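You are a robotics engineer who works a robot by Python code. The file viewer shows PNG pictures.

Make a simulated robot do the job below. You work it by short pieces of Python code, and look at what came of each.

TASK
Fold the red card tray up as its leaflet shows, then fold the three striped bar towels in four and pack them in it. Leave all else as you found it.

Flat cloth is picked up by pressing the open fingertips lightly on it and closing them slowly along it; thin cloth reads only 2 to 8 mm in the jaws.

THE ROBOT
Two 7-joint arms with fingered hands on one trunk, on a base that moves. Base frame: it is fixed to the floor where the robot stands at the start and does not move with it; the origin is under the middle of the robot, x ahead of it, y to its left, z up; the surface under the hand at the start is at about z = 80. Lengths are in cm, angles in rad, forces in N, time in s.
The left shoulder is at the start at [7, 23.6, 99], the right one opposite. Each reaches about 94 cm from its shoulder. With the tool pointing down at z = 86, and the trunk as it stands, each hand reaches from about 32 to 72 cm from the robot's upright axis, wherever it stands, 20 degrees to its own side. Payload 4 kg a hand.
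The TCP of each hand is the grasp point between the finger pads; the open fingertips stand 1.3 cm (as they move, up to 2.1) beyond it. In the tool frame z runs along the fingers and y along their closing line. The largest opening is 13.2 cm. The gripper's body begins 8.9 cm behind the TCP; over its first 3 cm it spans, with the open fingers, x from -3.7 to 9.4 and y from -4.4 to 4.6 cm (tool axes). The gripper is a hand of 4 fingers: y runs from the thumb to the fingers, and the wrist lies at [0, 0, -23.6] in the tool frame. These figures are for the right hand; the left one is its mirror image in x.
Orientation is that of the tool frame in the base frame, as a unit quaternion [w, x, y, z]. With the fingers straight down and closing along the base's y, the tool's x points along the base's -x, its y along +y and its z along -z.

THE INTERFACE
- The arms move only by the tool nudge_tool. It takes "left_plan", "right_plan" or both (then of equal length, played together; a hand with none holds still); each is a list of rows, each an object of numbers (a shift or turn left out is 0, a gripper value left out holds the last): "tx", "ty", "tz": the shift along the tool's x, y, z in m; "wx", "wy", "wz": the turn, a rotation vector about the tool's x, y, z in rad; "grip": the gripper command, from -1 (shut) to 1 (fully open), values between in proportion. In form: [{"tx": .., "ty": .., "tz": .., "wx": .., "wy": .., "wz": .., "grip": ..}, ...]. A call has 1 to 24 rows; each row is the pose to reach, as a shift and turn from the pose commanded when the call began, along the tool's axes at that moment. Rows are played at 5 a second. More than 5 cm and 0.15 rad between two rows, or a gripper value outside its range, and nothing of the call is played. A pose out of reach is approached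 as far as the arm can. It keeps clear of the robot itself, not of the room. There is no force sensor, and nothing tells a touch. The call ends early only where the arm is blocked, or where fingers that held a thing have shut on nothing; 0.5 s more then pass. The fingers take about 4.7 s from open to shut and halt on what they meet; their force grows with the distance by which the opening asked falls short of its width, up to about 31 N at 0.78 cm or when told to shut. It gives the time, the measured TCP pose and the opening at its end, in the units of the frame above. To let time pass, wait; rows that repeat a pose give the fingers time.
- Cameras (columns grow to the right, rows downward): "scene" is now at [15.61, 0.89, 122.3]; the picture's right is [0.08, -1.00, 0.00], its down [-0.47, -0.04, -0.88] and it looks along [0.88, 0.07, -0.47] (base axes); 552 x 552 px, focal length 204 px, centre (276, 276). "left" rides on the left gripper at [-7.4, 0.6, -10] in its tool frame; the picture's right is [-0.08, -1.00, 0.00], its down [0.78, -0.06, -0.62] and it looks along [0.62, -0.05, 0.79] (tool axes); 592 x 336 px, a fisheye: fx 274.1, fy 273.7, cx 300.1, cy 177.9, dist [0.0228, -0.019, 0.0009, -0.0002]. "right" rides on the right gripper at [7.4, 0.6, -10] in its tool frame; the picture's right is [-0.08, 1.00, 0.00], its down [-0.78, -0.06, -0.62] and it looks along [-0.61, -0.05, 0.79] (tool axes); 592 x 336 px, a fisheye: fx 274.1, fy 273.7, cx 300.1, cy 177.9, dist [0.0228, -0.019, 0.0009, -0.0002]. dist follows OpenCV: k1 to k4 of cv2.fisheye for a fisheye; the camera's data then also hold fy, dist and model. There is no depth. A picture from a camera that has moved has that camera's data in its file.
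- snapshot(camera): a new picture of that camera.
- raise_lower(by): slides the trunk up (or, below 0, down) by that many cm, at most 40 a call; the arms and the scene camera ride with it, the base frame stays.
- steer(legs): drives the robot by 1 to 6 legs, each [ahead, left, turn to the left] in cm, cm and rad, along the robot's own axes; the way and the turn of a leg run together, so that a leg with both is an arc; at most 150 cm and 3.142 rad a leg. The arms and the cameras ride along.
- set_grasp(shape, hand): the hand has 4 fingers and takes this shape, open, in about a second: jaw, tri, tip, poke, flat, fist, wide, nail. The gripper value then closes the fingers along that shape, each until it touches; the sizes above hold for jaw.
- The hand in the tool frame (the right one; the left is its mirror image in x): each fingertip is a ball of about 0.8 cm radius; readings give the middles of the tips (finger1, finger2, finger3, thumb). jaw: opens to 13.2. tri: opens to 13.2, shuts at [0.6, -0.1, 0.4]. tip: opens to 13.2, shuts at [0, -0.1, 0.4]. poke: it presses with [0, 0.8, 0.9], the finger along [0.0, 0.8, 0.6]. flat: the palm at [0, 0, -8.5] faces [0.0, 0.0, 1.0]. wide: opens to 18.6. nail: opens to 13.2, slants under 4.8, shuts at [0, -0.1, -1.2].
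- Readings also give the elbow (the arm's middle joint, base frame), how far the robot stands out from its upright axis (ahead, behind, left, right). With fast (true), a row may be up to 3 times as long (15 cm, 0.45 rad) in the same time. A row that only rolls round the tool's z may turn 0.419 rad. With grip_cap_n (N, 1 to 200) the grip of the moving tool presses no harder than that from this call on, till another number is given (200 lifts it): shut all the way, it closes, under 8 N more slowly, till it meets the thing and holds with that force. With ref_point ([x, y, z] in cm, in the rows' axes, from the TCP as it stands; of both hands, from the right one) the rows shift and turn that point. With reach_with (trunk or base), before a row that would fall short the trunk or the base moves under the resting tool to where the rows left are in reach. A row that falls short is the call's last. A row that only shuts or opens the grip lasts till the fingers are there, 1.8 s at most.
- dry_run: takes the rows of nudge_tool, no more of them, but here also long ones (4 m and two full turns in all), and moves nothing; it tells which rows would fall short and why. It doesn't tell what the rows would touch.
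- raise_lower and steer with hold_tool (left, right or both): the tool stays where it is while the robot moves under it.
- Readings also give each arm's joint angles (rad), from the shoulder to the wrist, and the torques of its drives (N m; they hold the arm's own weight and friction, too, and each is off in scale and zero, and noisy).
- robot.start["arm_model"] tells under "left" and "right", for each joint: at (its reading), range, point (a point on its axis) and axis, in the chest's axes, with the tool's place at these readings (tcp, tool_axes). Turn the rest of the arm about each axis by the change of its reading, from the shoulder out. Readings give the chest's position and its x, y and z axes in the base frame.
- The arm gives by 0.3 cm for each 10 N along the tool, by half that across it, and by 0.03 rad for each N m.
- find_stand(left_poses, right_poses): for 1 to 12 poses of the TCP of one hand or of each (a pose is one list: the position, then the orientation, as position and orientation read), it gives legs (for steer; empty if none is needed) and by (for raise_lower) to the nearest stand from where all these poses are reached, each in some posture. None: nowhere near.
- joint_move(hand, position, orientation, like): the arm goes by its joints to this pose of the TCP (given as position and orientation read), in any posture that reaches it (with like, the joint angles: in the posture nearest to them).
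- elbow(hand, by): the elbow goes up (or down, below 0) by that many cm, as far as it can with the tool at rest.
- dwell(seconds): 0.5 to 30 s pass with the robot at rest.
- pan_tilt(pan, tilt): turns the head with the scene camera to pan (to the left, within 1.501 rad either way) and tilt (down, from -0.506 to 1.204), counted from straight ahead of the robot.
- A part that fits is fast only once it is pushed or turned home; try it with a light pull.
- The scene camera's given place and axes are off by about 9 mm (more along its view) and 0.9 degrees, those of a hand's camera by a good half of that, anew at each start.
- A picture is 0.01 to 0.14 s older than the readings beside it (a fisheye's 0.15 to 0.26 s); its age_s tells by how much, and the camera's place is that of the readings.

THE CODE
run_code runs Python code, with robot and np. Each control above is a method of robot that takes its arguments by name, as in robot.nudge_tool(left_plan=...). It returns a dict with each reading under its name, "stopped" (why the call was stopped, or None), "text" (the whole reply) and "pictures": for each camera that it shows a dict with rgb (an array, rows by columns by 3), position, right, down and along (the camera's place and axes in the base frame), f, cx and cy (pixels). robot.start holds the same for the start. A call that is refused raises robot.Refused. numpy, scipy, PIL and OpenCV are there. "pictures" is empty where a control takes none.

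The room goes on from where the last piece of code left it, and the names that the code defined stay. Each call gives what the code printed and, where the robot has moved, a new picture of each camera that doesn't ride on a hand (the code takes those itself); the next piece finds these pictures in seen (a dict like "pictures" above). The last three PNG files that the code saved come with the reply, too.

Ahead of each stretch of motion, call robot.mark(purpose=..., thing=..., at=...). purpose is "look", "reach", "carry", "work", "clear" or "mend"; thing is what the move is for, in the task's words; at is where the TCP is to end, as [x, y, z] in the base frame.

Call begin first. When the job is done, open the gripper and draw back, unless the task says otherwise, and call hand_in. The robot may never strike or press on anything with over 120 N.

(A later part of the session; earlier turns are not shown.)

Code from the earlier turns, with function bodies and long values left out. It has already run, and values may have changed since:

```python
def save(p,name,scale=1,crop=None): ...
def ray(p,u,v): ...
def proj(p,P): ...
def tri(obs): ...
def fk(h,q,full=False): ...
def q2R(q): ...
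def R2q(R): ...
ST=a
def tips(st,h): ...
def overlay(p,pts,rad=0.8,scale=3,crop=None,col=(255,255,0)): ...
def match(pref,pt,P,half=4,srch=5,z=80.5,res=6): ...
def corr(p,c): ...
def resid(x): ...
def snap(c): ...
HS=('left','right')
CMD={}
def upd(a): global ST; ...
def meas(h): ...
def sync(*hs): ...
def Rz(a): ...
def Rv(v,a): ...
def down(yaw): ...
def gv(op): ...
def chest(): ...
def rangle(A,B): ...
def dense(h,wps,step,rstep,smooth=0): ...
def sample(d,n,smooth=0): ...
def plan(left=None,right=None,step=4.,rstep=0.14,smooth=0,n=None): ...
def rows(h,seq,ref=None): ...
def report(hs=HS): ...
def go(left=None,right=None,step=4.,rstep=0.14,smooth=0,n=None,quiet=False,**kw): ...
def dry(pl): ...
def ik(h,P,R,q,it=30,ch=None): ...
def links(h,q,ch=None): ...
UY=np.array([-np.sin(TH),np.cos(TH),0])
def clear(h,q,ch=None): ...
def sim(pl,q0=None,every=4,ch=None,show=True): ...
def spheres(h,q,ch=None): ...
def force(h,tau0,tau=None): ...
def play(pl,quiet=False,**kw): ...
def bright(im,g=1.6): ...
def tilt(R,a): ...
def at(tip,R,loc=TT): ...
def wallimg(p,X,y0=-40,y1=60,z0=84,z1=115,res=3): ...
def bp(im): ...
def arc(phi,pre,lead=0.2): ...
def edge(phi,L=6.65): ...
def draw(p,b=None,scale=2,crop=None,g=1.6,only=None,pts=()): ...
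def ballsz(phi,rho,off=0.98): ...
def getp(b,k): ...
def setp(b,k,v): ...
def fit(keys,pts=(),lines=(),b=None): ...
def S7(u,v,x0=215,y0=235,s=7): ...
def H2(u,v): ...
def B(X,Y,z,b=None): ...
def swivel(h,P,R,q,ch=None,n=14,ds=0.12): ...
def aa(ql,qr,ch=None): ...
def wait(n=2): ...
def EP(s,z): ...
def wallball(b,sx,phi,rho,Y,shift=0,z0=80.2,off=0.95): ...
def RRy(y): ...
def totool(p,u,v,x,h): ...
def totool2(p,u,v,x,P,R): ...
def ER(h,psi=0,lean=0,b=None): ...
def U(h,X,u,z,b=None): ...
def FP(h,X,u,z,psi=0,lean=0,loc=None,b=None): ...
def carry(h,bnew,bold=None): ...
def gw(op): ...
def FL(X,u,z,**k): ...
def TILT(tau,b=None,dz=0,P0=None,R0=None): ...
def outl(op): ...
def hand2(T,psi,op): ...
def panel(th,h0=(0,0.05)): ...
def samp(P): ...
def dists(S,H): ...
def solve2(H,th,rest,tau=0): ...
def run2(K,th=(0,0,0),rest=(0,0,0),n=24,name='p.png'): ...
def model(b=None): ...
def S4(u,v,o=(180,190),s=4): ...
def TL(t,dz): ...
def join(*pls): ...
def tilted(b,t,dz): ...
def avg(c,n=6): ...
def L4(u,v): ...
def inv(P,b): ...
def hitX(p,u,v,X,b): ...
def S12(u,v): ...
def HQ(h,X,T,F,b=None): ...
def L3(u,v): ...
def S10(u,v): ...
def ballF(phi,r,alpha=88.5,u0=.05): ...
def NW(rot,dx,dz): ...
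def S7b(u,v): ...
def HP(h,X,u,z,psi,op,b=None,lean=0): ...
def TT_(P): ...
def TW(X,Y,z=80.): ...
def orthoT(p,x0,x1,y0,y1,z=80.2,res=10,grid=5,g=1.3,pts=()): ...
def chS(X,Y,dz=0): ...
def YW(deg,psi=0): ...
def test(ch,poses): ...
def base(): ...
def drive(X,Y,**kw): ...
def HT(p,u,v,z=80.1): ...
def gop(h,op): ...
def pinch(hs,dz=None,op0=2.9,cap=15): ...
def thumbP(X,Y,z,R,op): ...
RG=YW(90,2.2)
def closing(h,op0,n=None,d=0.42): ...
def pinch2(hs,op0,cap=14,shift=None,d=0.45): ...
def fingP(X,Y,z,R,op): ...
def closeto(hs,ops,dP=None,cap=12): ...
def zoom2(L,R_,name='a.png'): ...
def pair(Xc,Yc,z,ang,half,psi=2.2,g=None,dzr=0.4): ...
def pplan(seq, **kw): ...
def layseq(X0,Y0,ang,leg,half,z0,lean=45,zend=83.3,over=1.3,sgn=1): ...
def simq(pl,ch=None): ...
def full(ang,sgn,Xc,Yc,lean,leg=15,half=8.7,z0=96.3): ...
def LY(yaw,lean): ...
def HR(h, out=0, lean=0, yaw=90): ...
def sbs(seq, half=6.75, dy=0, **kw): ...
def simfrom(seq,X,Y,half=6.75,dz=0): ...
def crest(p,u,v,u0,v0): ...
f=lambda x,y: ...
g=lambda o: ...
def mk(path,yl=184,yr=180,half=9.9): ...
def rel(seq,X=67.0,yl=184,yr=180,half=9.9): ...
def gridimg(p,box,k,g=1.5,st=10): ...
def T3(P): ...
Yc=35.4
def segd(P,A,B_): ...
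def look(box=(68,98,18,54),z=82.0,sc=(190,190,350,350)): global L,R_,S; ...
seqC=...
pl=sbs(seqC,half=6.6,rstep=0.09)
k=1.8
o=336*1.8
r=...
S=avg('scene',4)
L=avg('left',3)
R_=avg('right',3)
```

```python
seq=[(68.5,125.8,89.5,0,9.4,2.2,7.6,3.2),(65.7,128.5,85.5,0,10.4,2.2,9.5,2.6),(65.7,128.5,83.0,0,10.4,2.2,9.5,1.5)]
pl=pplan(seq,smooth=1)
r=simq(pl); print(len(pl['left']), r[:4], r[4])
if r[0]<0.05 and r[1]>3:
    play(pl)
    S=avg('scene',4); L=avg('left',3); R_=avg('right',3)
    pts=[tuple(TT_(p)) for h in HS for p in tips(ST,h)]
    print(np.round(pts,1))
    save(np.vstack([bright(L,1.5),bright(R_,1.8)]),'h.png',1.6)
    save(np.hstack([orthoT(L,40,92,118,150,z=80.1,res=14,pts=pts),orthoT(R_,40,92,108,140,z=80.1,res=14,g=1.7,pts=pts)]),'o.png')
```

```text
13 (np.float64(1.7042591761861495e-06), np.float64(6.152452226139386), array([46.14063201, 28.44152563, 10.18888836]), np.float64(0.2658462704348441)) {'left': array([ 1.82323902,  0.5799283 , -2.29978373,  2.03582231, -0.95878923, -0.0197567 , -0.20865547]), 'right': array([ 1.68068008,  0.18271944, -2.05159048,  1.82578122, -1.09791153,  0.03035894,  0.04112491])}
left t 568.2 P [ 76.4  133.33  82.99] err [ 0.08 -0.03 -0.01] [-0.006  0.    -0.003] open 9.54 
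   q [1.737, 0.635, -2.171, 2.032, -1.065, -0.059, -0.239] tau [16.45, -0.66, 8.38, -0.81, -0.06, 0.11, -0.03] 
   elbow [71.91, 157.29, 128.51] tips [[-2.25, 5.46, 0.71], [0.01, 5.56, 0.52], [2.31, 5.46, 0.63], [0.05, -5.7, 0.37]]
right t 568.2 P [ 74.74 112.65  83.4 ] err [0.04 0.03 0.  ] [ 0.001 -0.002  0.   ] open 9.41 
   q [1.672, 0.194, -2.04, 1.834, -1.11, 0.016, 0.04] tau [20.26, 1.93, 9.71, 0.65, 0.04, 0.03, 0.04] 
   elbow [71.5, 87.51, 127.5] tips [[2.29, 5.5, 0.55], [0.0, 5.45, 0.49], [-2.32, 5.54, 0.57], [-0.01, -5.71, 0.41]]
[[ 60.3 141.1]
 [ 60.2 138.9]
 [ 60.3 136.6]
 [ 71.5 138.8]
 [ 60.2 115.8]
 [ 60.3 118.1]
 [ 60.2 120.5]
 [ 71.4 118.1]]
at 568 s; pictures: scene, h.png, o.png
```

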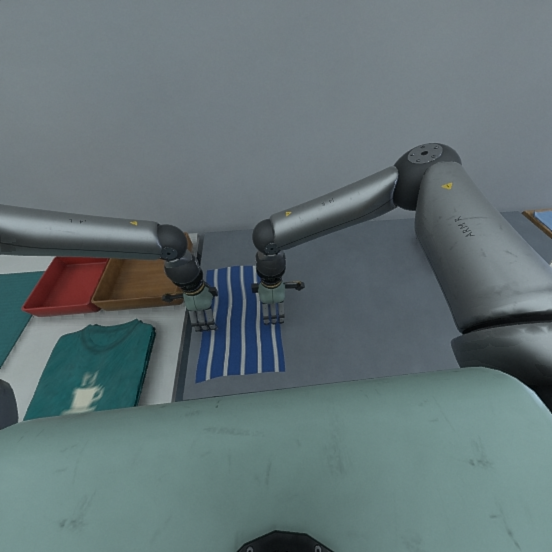

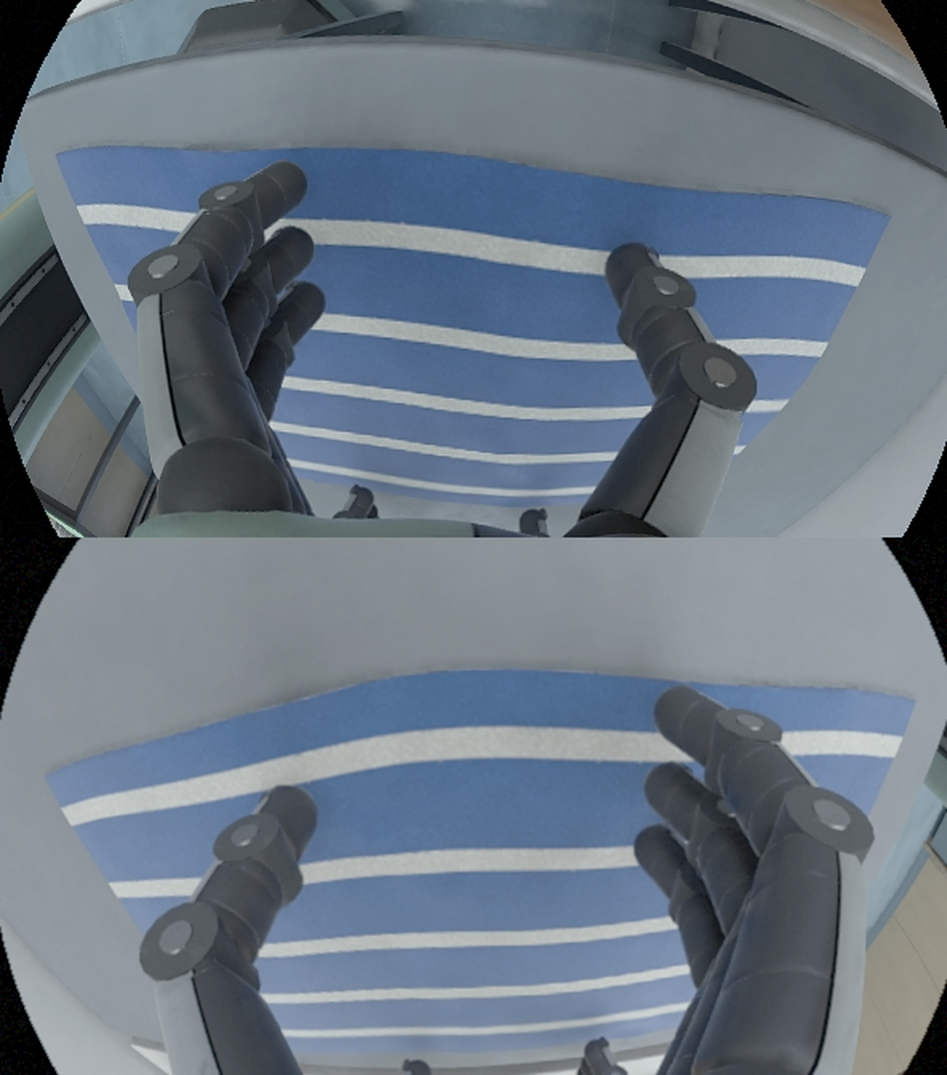

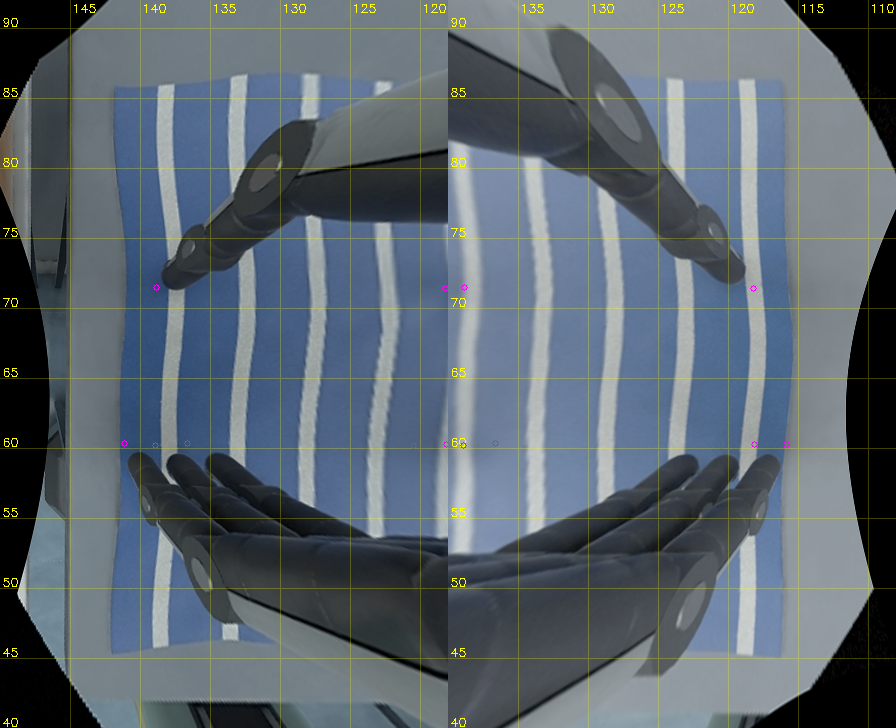

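```python
go(left=[(TW(65.7,138.55,81.9),RG,gop('left',9.5),1.0),(TW(65.7,138.5,81.0),RG,gop('left',9.5),0.5)],
   right=[(TW(65.7,118.45,82.25),RG,gop('right',9.5),1.0),(TW(65.7,118.5,81.35),RG,gop('right',9.5),0.5)],grip_cap_n=13)
closeto(HS,np.arange(9.0,5.4,-0.5),cap=13)
L=avg('left',3); R_=avg('right',3)
save(np.vstack([bright(L,1.5),bright(R_,1.8)]),'h.png',1.8)
```

```text
left t 569.4 P [ 76.3  132.93  81.29] err [ 0.01 -0.03  0.29] [-0.006 -0.014 -0.003] open 9.54 
   q [1.693, 0.618, -2.178, 2.007, -1.04, -0.103, -0.246] tau [14.14, -0.19, 5.69, -0.59, 0.35, 0.2, -0.02] 
   elbow [72.3, 156.69, 127.32] tips [[-2.25, 5.46, 0.71], [0.01, 5.56, 0.52], [2.31, 5.46, 0.63], [0.05, -5.7, 0.37]]
right t 569.4 P [ 74.75 113.11  81.6 ] err [0.02 0.09 0.25] [ 0.001 -0.013  0.   ] open 9.41 
   q [1.635, 0.171, -2.058, 1.801, -1.091, -0.019, 0.03] tau [17.93, 0.77, 7.5, 0.67, 0.28, 0.08, 0.09] 
   elbow [71.71, 88.29, 126.19] tips [[2.29, 5.5, 0.55], [0.0, 5.45, 0.49], [-2.32, 5.54, 0.57], [-0.01, -5.71, 0.41]]
left t 574.3 P [ 76.28 132.91  81.29] err [-0.01 -0.05  0.29] [-0.006 -0.011 -0.003] open 5.66 
   q [1.695, 0.618, -2.178, 2.007, -1.04, -0.099, -0.246] tau [14.61, 0.09, 5.98, -0.96, 0.13, -0.18, -0.02] 
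   elbow [72.3, 156.69, 127.32] tips [[-2.31, 3.52, 0.47], [-0.03, 3.49, 0.54], [2.34, 3.58, 0.56], [-0.02, -3.9, 0.33]]
right t 574.3 P [ 74.75 113.12  81.55] err [0.02 0.1  0.2 ] [-0.    -0.006  0.   ] open 4.01 
   q [1.634, 0.171, -2.058, 1.794, -1.091, -0.01, 0.024] tau [18.09, 0.81, 8.06, 0.21, -0.02, 0.01, 0.0] 
   elbow [71.71, 88.29, 126.09] tips [[2.31, 2.84, 0.5], [-0.01, 2.7, 0.53], [-2.4, 2.67, 0.43], [0.0, -2.57, 0.22]]
at 574 s; pictures: scene, h.png
```

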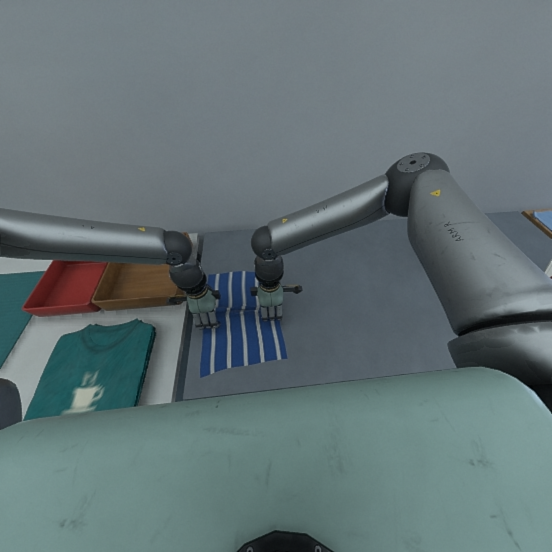

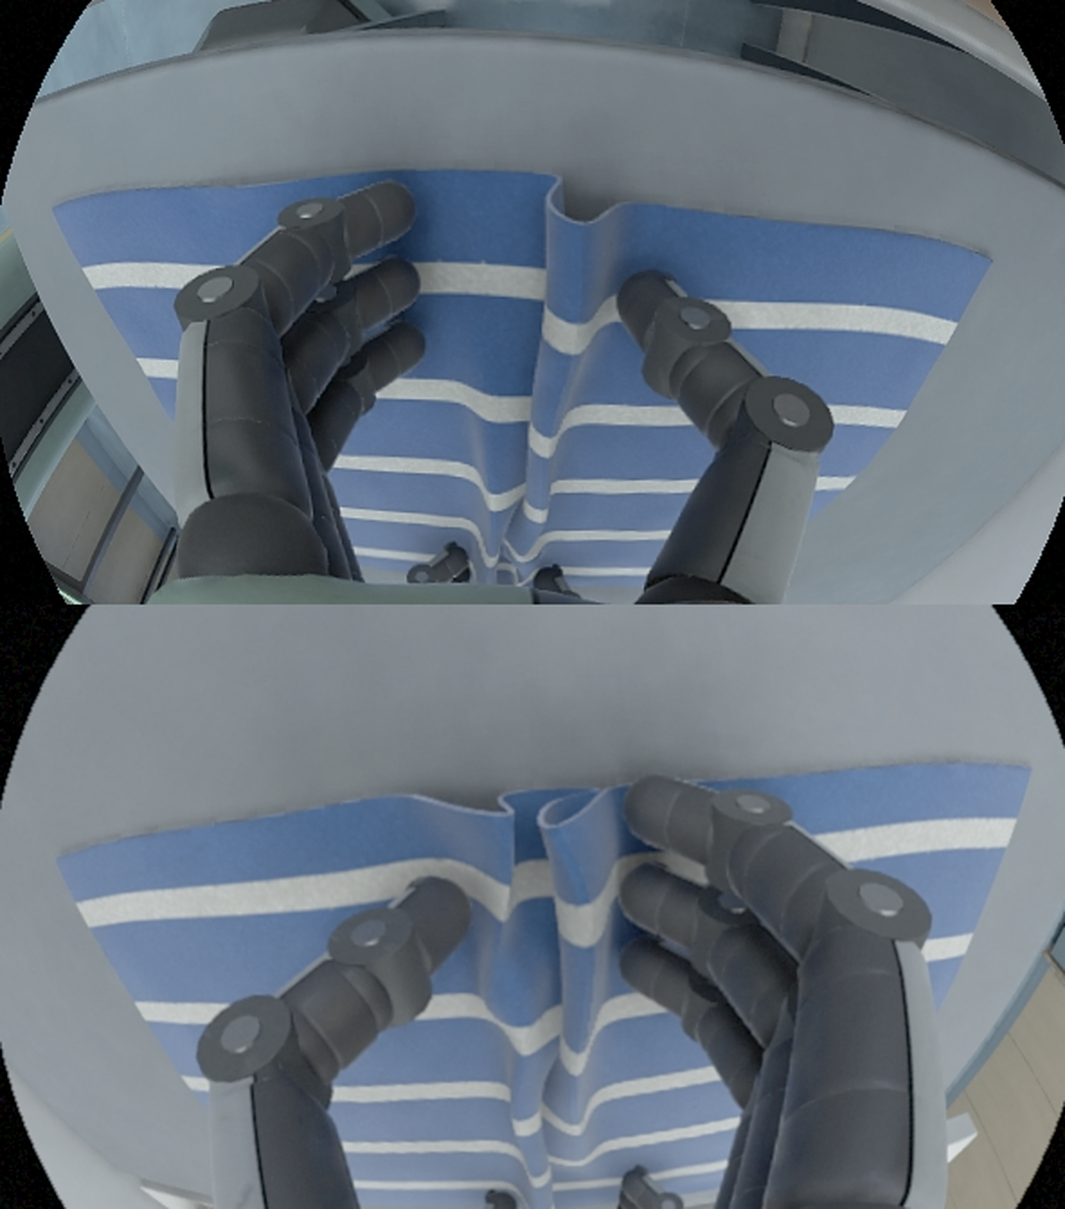

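```python
def close2(opl,opr,dP=None,cap=13):
    dP=dP or {}; n=len(opl); O={'left':opl,'right':opr}
    pl={h:[(CMD[h][0]+np.array(dP.get(h,[0,0,0]))*(i+1)/n,CMD[h][1],gop(h,o) if o>0 else -1.) for i,o in enumerate(O[h])] for h in HS}
    return play(pl,grip_cap_n=cap)
close2([5.0,4.5,4.0,3.5,3.0],[4.6,4.1,3.7,3.3,3.0])
L=avg('left',3); R_=avg('right',3)
save(np.vstack([bright(L,1.5),bright(R_,1.8)]),'h.png',1.8); zoom2(L,R_)
```

```text
left t 577.8 P [ 76.28 132.92  81.22] err [-0.01 -0.04  0.22] [-0.006 -0.003 -0.003] open 3.08 
   q [1.693, 0.614, -2.178, 2.002, -1.042, -0.089, -0.248] tau [15.1, -0.01, 6.19, -0.93, 0.25, -0.24, 0.0] 
   elbow [72.3, 156.6, 127.3] tips [[-2.33, 2.22, 0.47], [-0.01, 2.31, 0.51], [2.26, 2.33, 0.55], [0.05, -2.2, 0.14]]
right t 577.8 P [ 74.74 113.1   81.45] err [0.01 0.08 0.1 ] [-0.    -0.003  0.   ] open 2.6 
   q [1.634, 0.169, -2.058, 1.794, -1.091, -0.009, 0.024] tau [18.78, 1.02, 8.69, 0.44, -0.09, -0.1, -0.02] 
   elbow [71.71, 88.29, 126.09] tips [[2.29, 1.77, 0.41], [-0.04, 1.94, 0.44], [-2.28, 1.82, 0.38], [-0.1, -1.6, 0.09]]
at 578 s; pictures: scene, h.png, a.png
```

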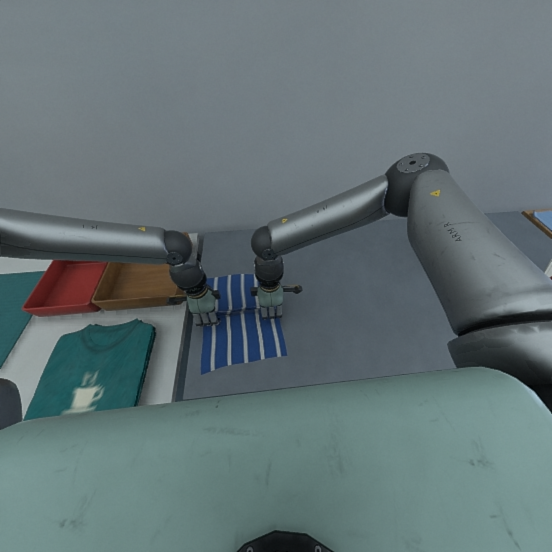

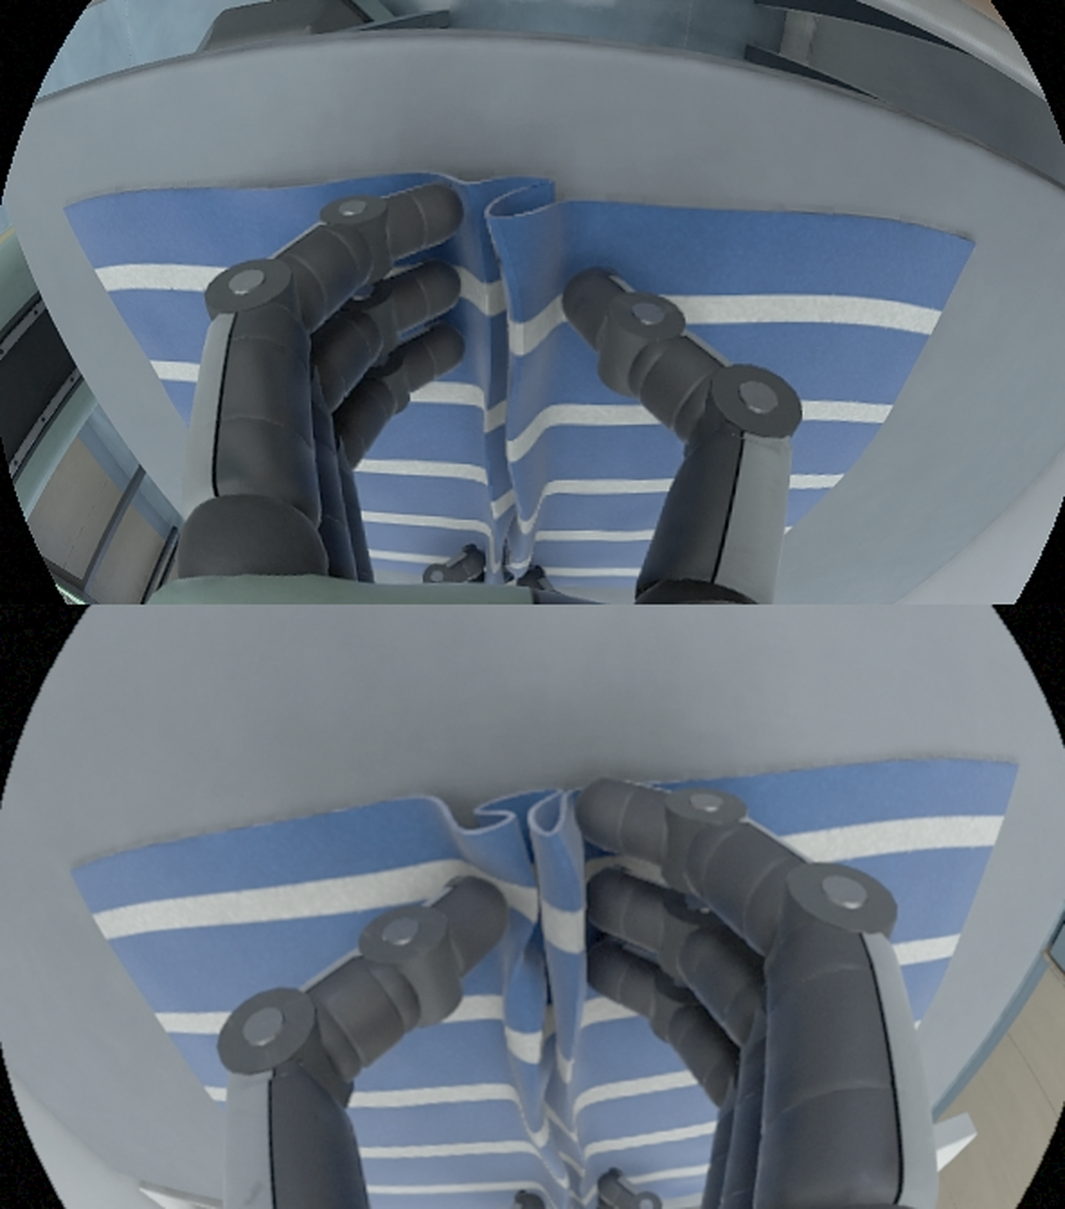

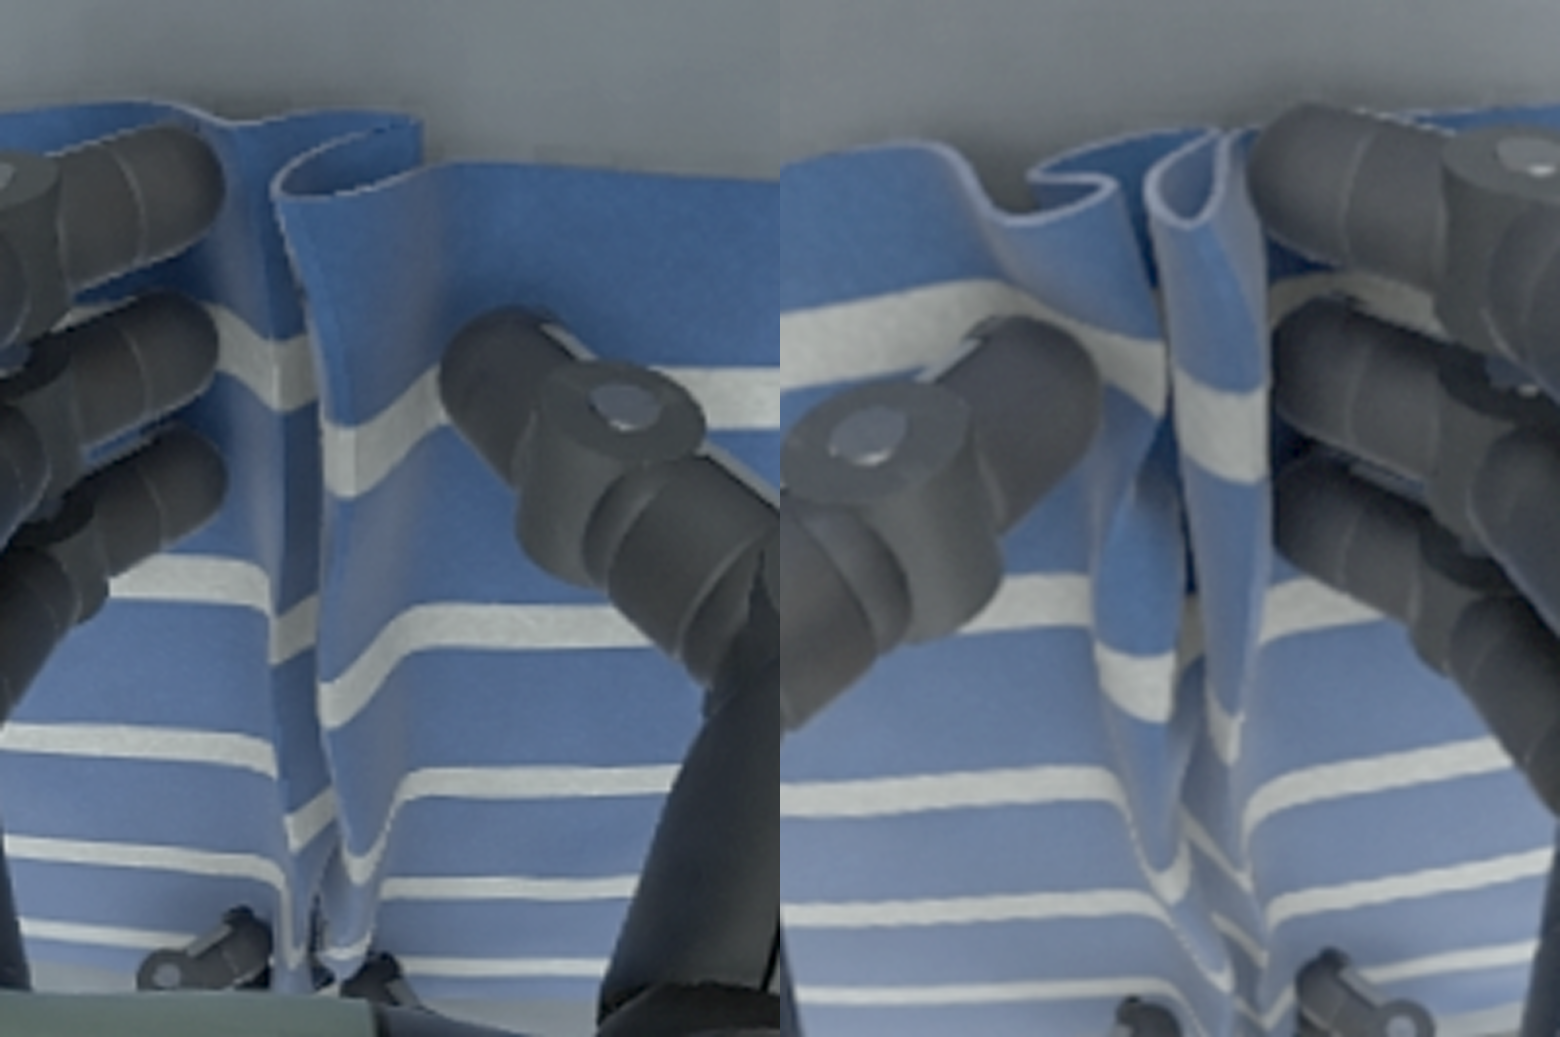

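```python
close2([2.5,2.0,1.5,1.0,0.5,0,0],[2.5,2.0,1.5,1.0,0.5,0,0],dP={'left':-0.45*UY,'right':0.45*UY+[0,0,-0.05]})
L=avg('left',3); R_=avg('right',3)
save(np.vstack([bright(L,1.5),bright(R_,1.8)]),'h.png',1.8); zoom2(L,R_)
```

```text
left t 580.9 P [ 76.27 132.52  81.12] err [0.01 0.01 0.12] [-0.006  0.     0.   ] open 0.65 
   q [1.688, 0.604, -2.173, 1.995, -1.044, -0.087, -0.241] tau [15.34, -0.86, 7.76, -0.69, 0.25, 0.22, -0.03] 
   elbow [72.52, 156.3, 127.19] tips [[-2.36, 0.5, 0.34], [-0.03, 1.24, 0.43], [2.32, 0.62, 0.34], [0.03, -0.6, 0.13]]
right t 580.9 P [ 74.74 113.44  81.48] err [-0.03 -0.03  0.18] [-0. -0.  0.] open 0.89 
   q [1.63, 0.162, -2.054, 1.787, -1.094, -0.005, 0.028] tau [18.17, 0.66, 8.81, 0.37, 0.35, -0.12, 0.09] 
   elbow [71.7, 88.61, 125.98] tips [[2.27, 0.86, 0.29], [0.05, 1.3, 0.35], [-2.29, 0.73, 0.48], [-0.05, -0.7, 0.02]]
at 581 s; pictures: scene, h.png, a.png
```

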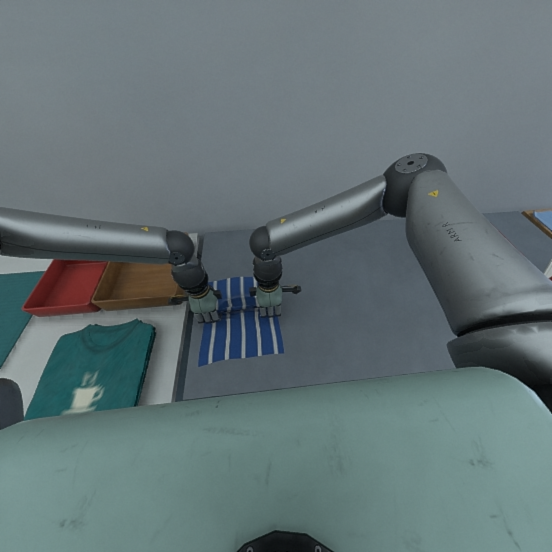

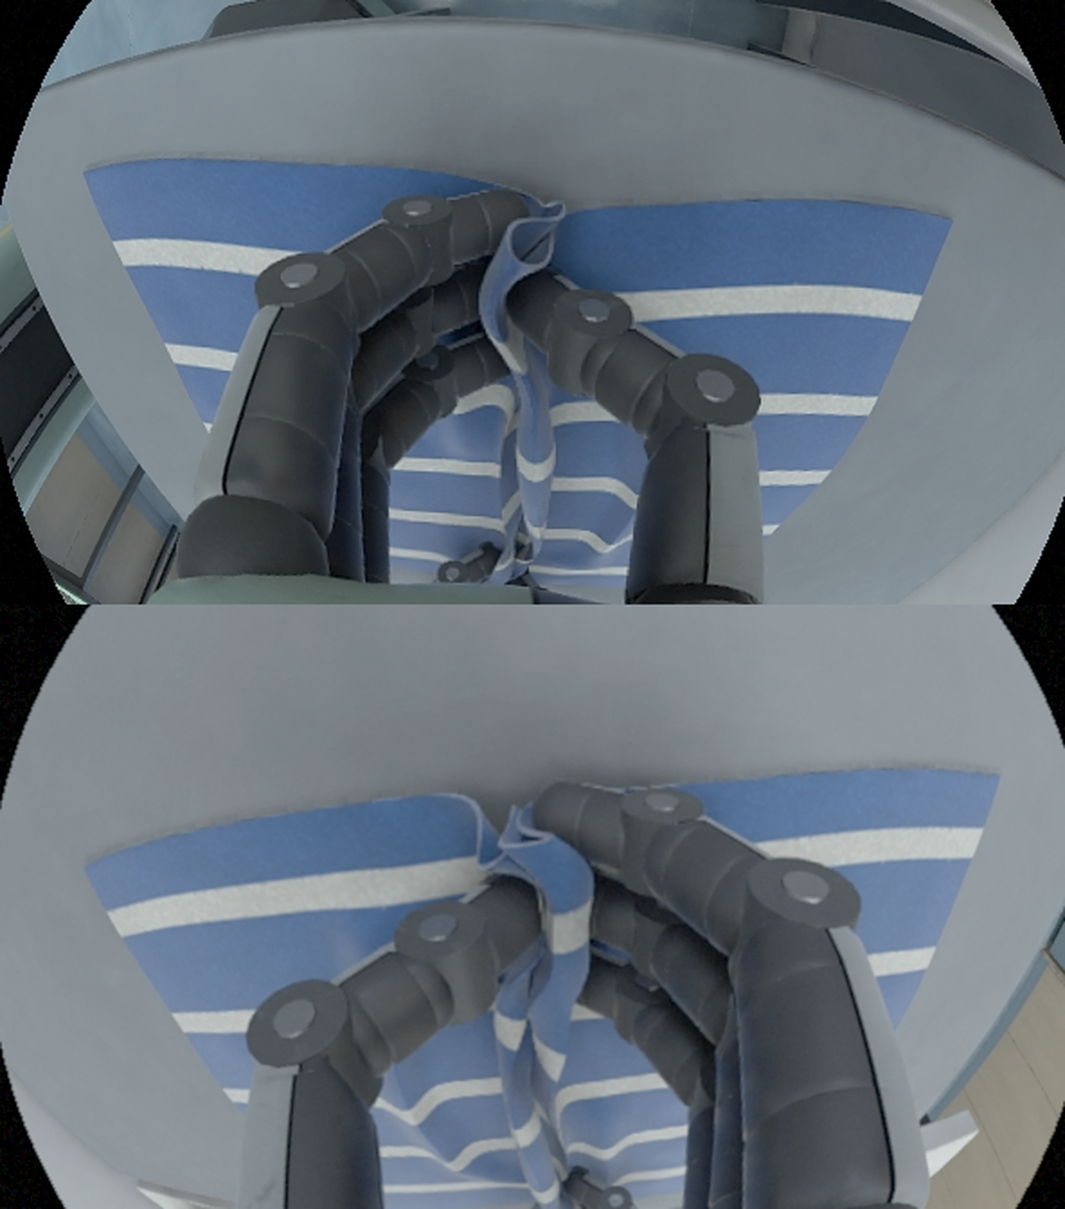

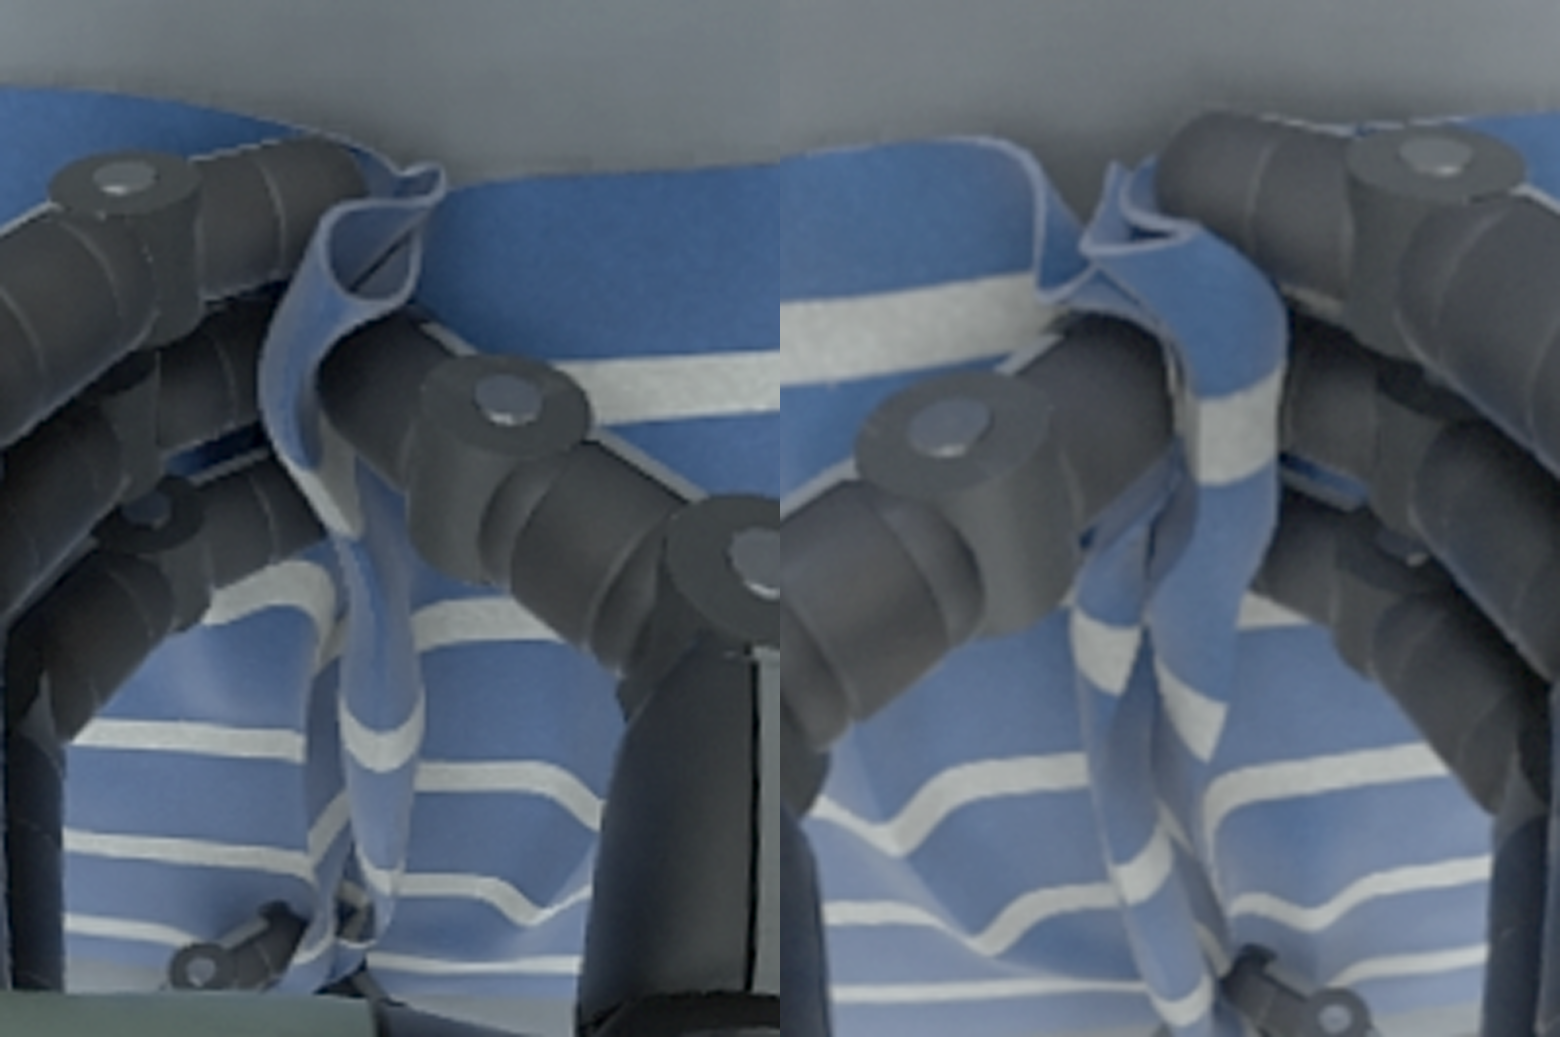

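```python
save(np.hstack([orthoT(L,44,88,124,148,z=80.1,res=14),orthoT(R_,44,88,110,134,z=80.1,res=14,g=1.7)]),'o.png')
seq=[(65.7,128.5,83,0,9.55,2.2,None,1.0),(65.7,128.5,92,0,9.6,1.0,None,2.2),(65.9,128.7,99.5,0,9.7,0,None,2.2)]
pl=pplan(seq,smooth=1)
r=simq(pl); print(len(pl['left']), r[:4])
robot.mark(purpose='work',thing='blue striped bar towel',at=[float(x) for x in TW(65.9,128.7,99.5)])
play(pl,grip_cap_n=13)
look(sc=(150,200,330,380))
```

```text
10 (np.float64(2.745867819510517e-06), np.float64(9.192770700966818), array([49.45811196, 36.4080979 ,  9.14339171]), np.float64(0.17641944998453063))
left t 584.1 P [ 76.45 132.88  99.45] err [-0.03  0.04 -0.05] [-0.     0.    -0.003] open 0.02 
   q [2.103, 0.696, -2.032, 2.21, -1.25, 0.257, -0.108] tau [15.58, -1.67, 8.72, -2.49, -0.28, 0.15, -0.04] 
   elbow [67.9, 159.2, 138.58] tips [[-2.36, 0.2, 0.32], [-0.04, 1.34, 0.56], [2.26, 0.39, 0.32], [-0.07, -0.52, 0.2]]
right t 584.1 P [ 74.96 113.55  99.89] err [-0.01  0.05 -0.01] [-0.003  0.     0.   ] open 0.77 
   q [2.021, 0.229, -1.881, 1.981, -1.215, 0.319, 0.166] tau [18.0, 2.46, 9.06, -1.79, -0.28, 0.07, 0.01] 
   elbow [68.31, 86.7, 139.51] tips [[2.26, 0.71, 0.4], [-0.04, 1.17, 0.56], [-2.29, 0.77, 0.28], [-0.05, -0.7, 0.02]]
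at 585 s; pictures: scene, o.png, h.png, s.png
```

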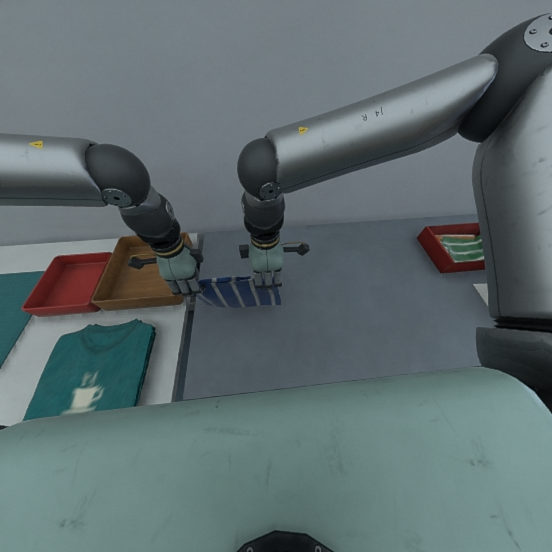

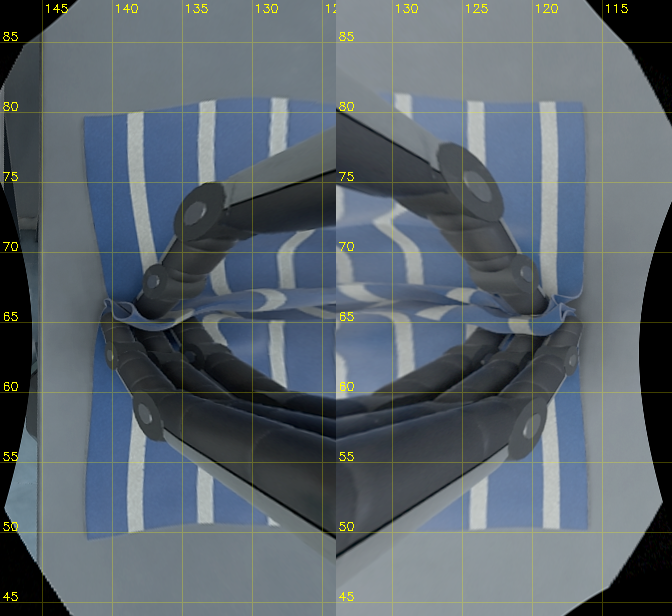

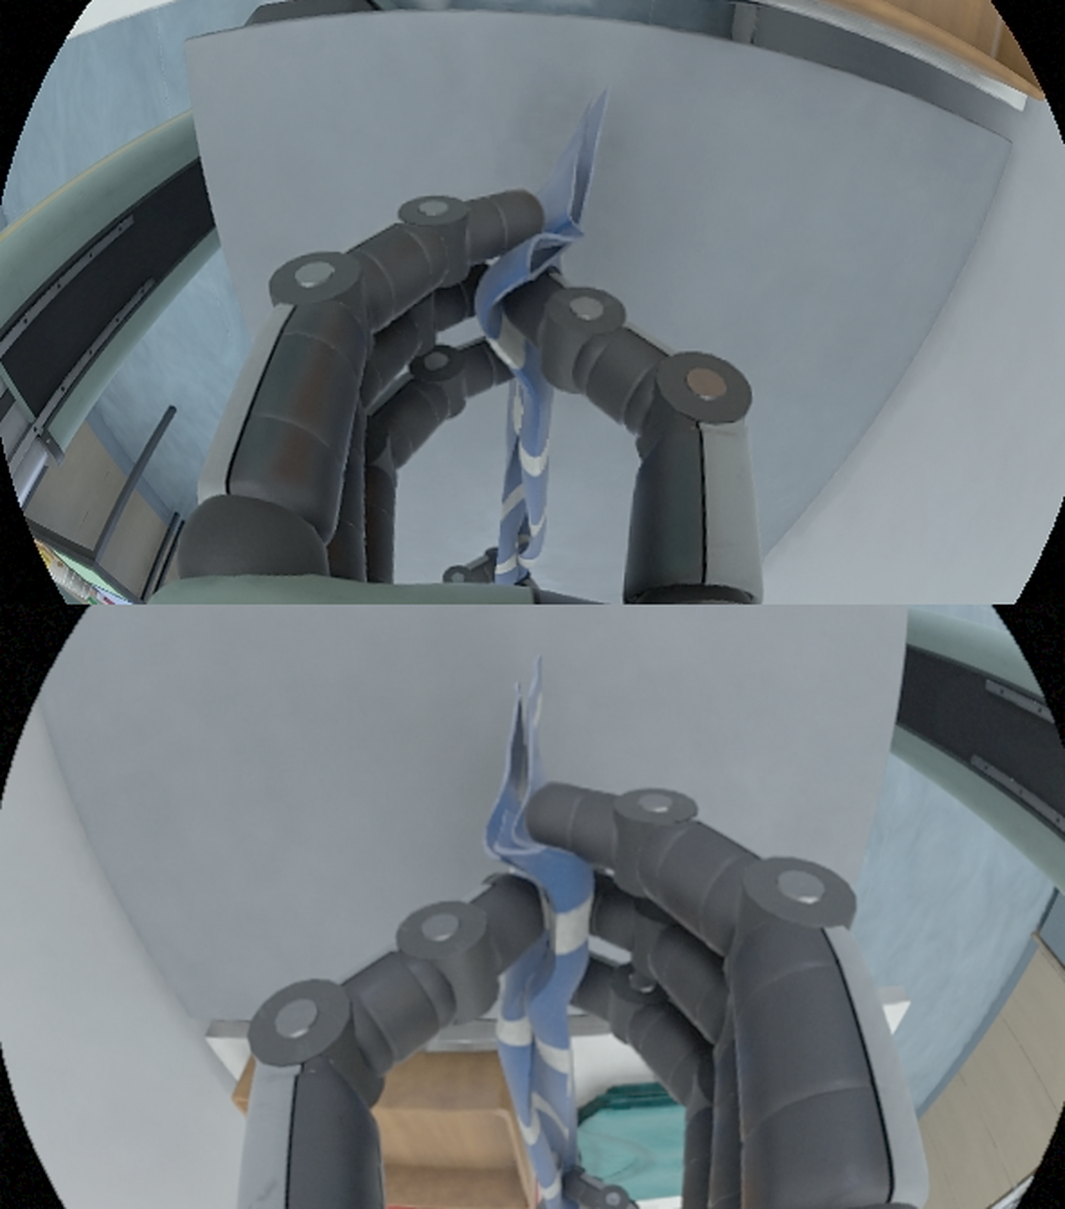

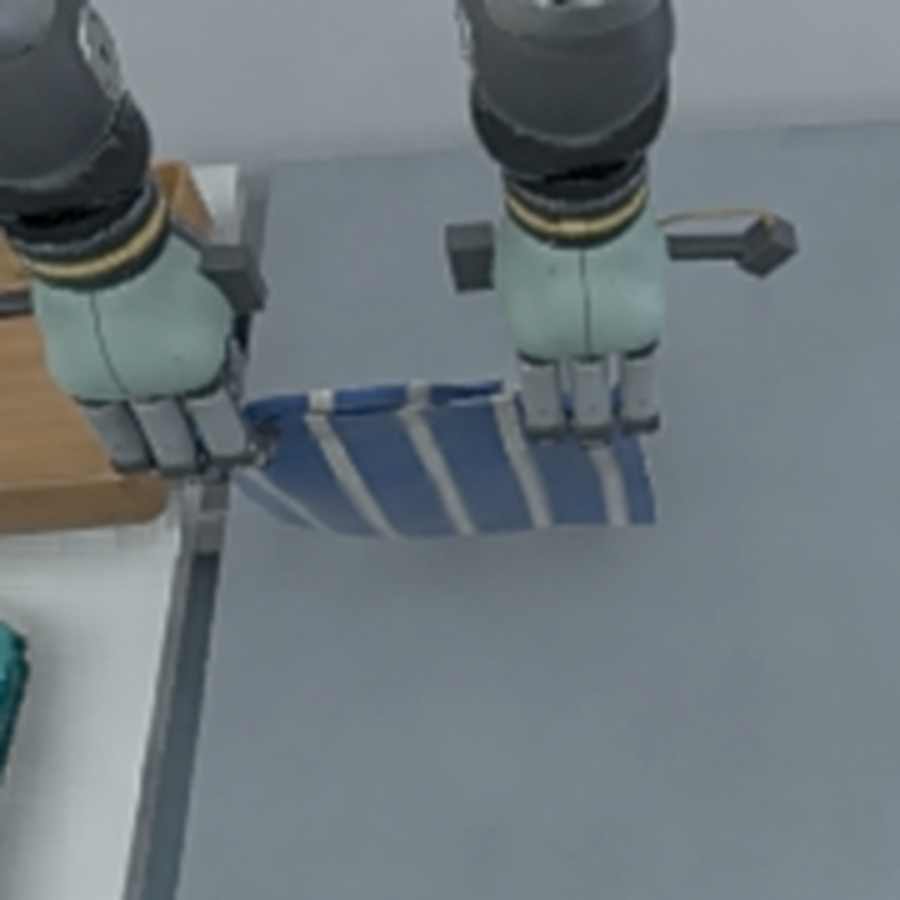

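```python
seqR=[(66.2,129.3,99.6,30,9.7,0,None,2.4),(66.6,130.2,99.6,62,9.7,0,None,2.4),(67,130.7,99.3,90,9.7,0,None,2.0)]
plR=pplan(seqR,smooth=0,rstep=0.10)
r=simq(plR); print(len(plR['left']), r[:4], r[4]); dry(plR)
pathB2=[(67,128.7,96.9,-7,1.5),(67,124.2,94.6,-10,1.6),(67,119.2,89.8,-12,1.6),(67,114.0,85.3,-15,1.6),(67,111.5,83.4,-15,1.5)]
```

```text
16 (np.float64(8.370426915917444e-07), np.float64(4.554781850424712), array([53.89514559, 22.14012771, 26.49911058]), np.float64(0.07112634953064978)) {'left': array([ 2.03915989,  0.5012334 , -1.85790927,  2.41195458, -1.2308371 ,  0.23272294,  1.89428234]), 'right': array([ 2.09153663, -0.23964869, -2.19658274,  1.3032742 , -0.94792559,  0.67586579, -1.54670455])}
every row is in reach
left fingertips at the last pose, as now bent (base frame): [[65.0, 125.9, 98.9], [67.2, 124.6, 98.6], [69.5, 125.3, 98.9], [67.3, 126.4, 99.0]]
right fingertips at the last pose, as now bent (base frame): [[88.8, 123.5, 99.4], [86.5, 123.2, 99.2], [84.3, 123.9, 99.4], [86.7, 125.1, 99.7]]
at 585 s; pictures: scene
```

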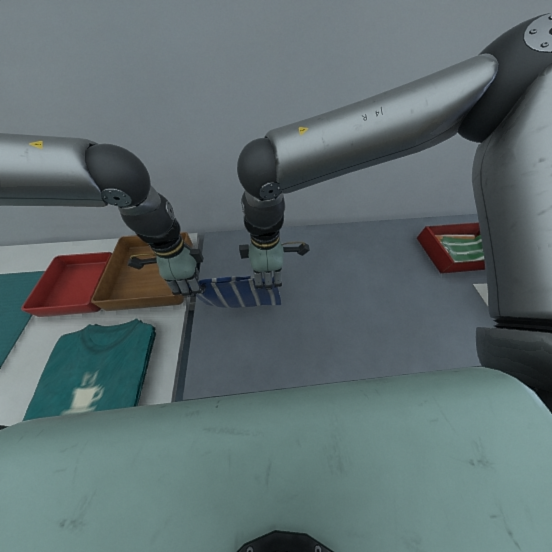

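```python
robot.mark(purpose='work',thing='blue striped bar towel',at=[float(x) for x in TW(67,111.5,83.4)])
play(plR,grip_cap_n=13)
look(sc=(150,200,330,380))
plB=mk(pathB2,yl=181,yr=180,half=9.7)
r=simq(plB); print(len(plB['left']), r[:4]); dry(plB)
```

```text
left t 588.4 P [ 67.24 125.91  99.23] err [-0.07  0.07 -0.07] [-0.002  0.002 -0.004] open 0.0 
   q [2.037, 0.503, -1.845, 2.424, -1.237, 0.232, 1.904] tau [13.19, -0.1, 6.93, -1.88, 0.32, 0.41, -0.06] 
   elbow [71.01, 152.91, 138.91] tips [[-2.29, 0.1, 0.32], [-0.04, 1.34, 0.56], [2.27, 0.4, 0.27], [0.01, -0.49, 0.11]]
right t 588.4 P [ 86.57 124.44  99.71] err [-0.08  0.11  0.01] [-0.004  0.002 -0.   ] open 0.76 
   q [2.103, -0.237, -2.192, 1.319, -0.948, 0.675, -1.534] tau [21.33, 8.15, 6.83, -4.93, 0.07, -0.51, 0.13] 
   elbow [67.61, 102.5, 140.5] tips [[2.26, 0.71, 0.4], [-0.04, 1.17, 0.56], [-2.29, 0.77, 0.28], [-0.05, -0.7, 0.02]]
16 (np.float64(3.3269502085628115e-05), np.float64(5.126502737693659), array([44.88880956, 22.14147378, 10.19151319]), np.float64(0.0))
every row is in reach
left fingertips at the last pose, as now bent (base frame): [[63.5, 106.8, 83.0], [65.7, 105.6, 82.4], [68.1, 106.4, 83.0], [65.8, 107.2, 83.4]]
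right fingertips at the last pose, as now bent (base frame): [[87.4, 104.5, 83.3], [85.1, 104.2, 83.0], [82.8, 104.8, 83.3], [85.2, 105.9, 84.0]]
at 590 s; pictures: scene, h.png, s.png
```

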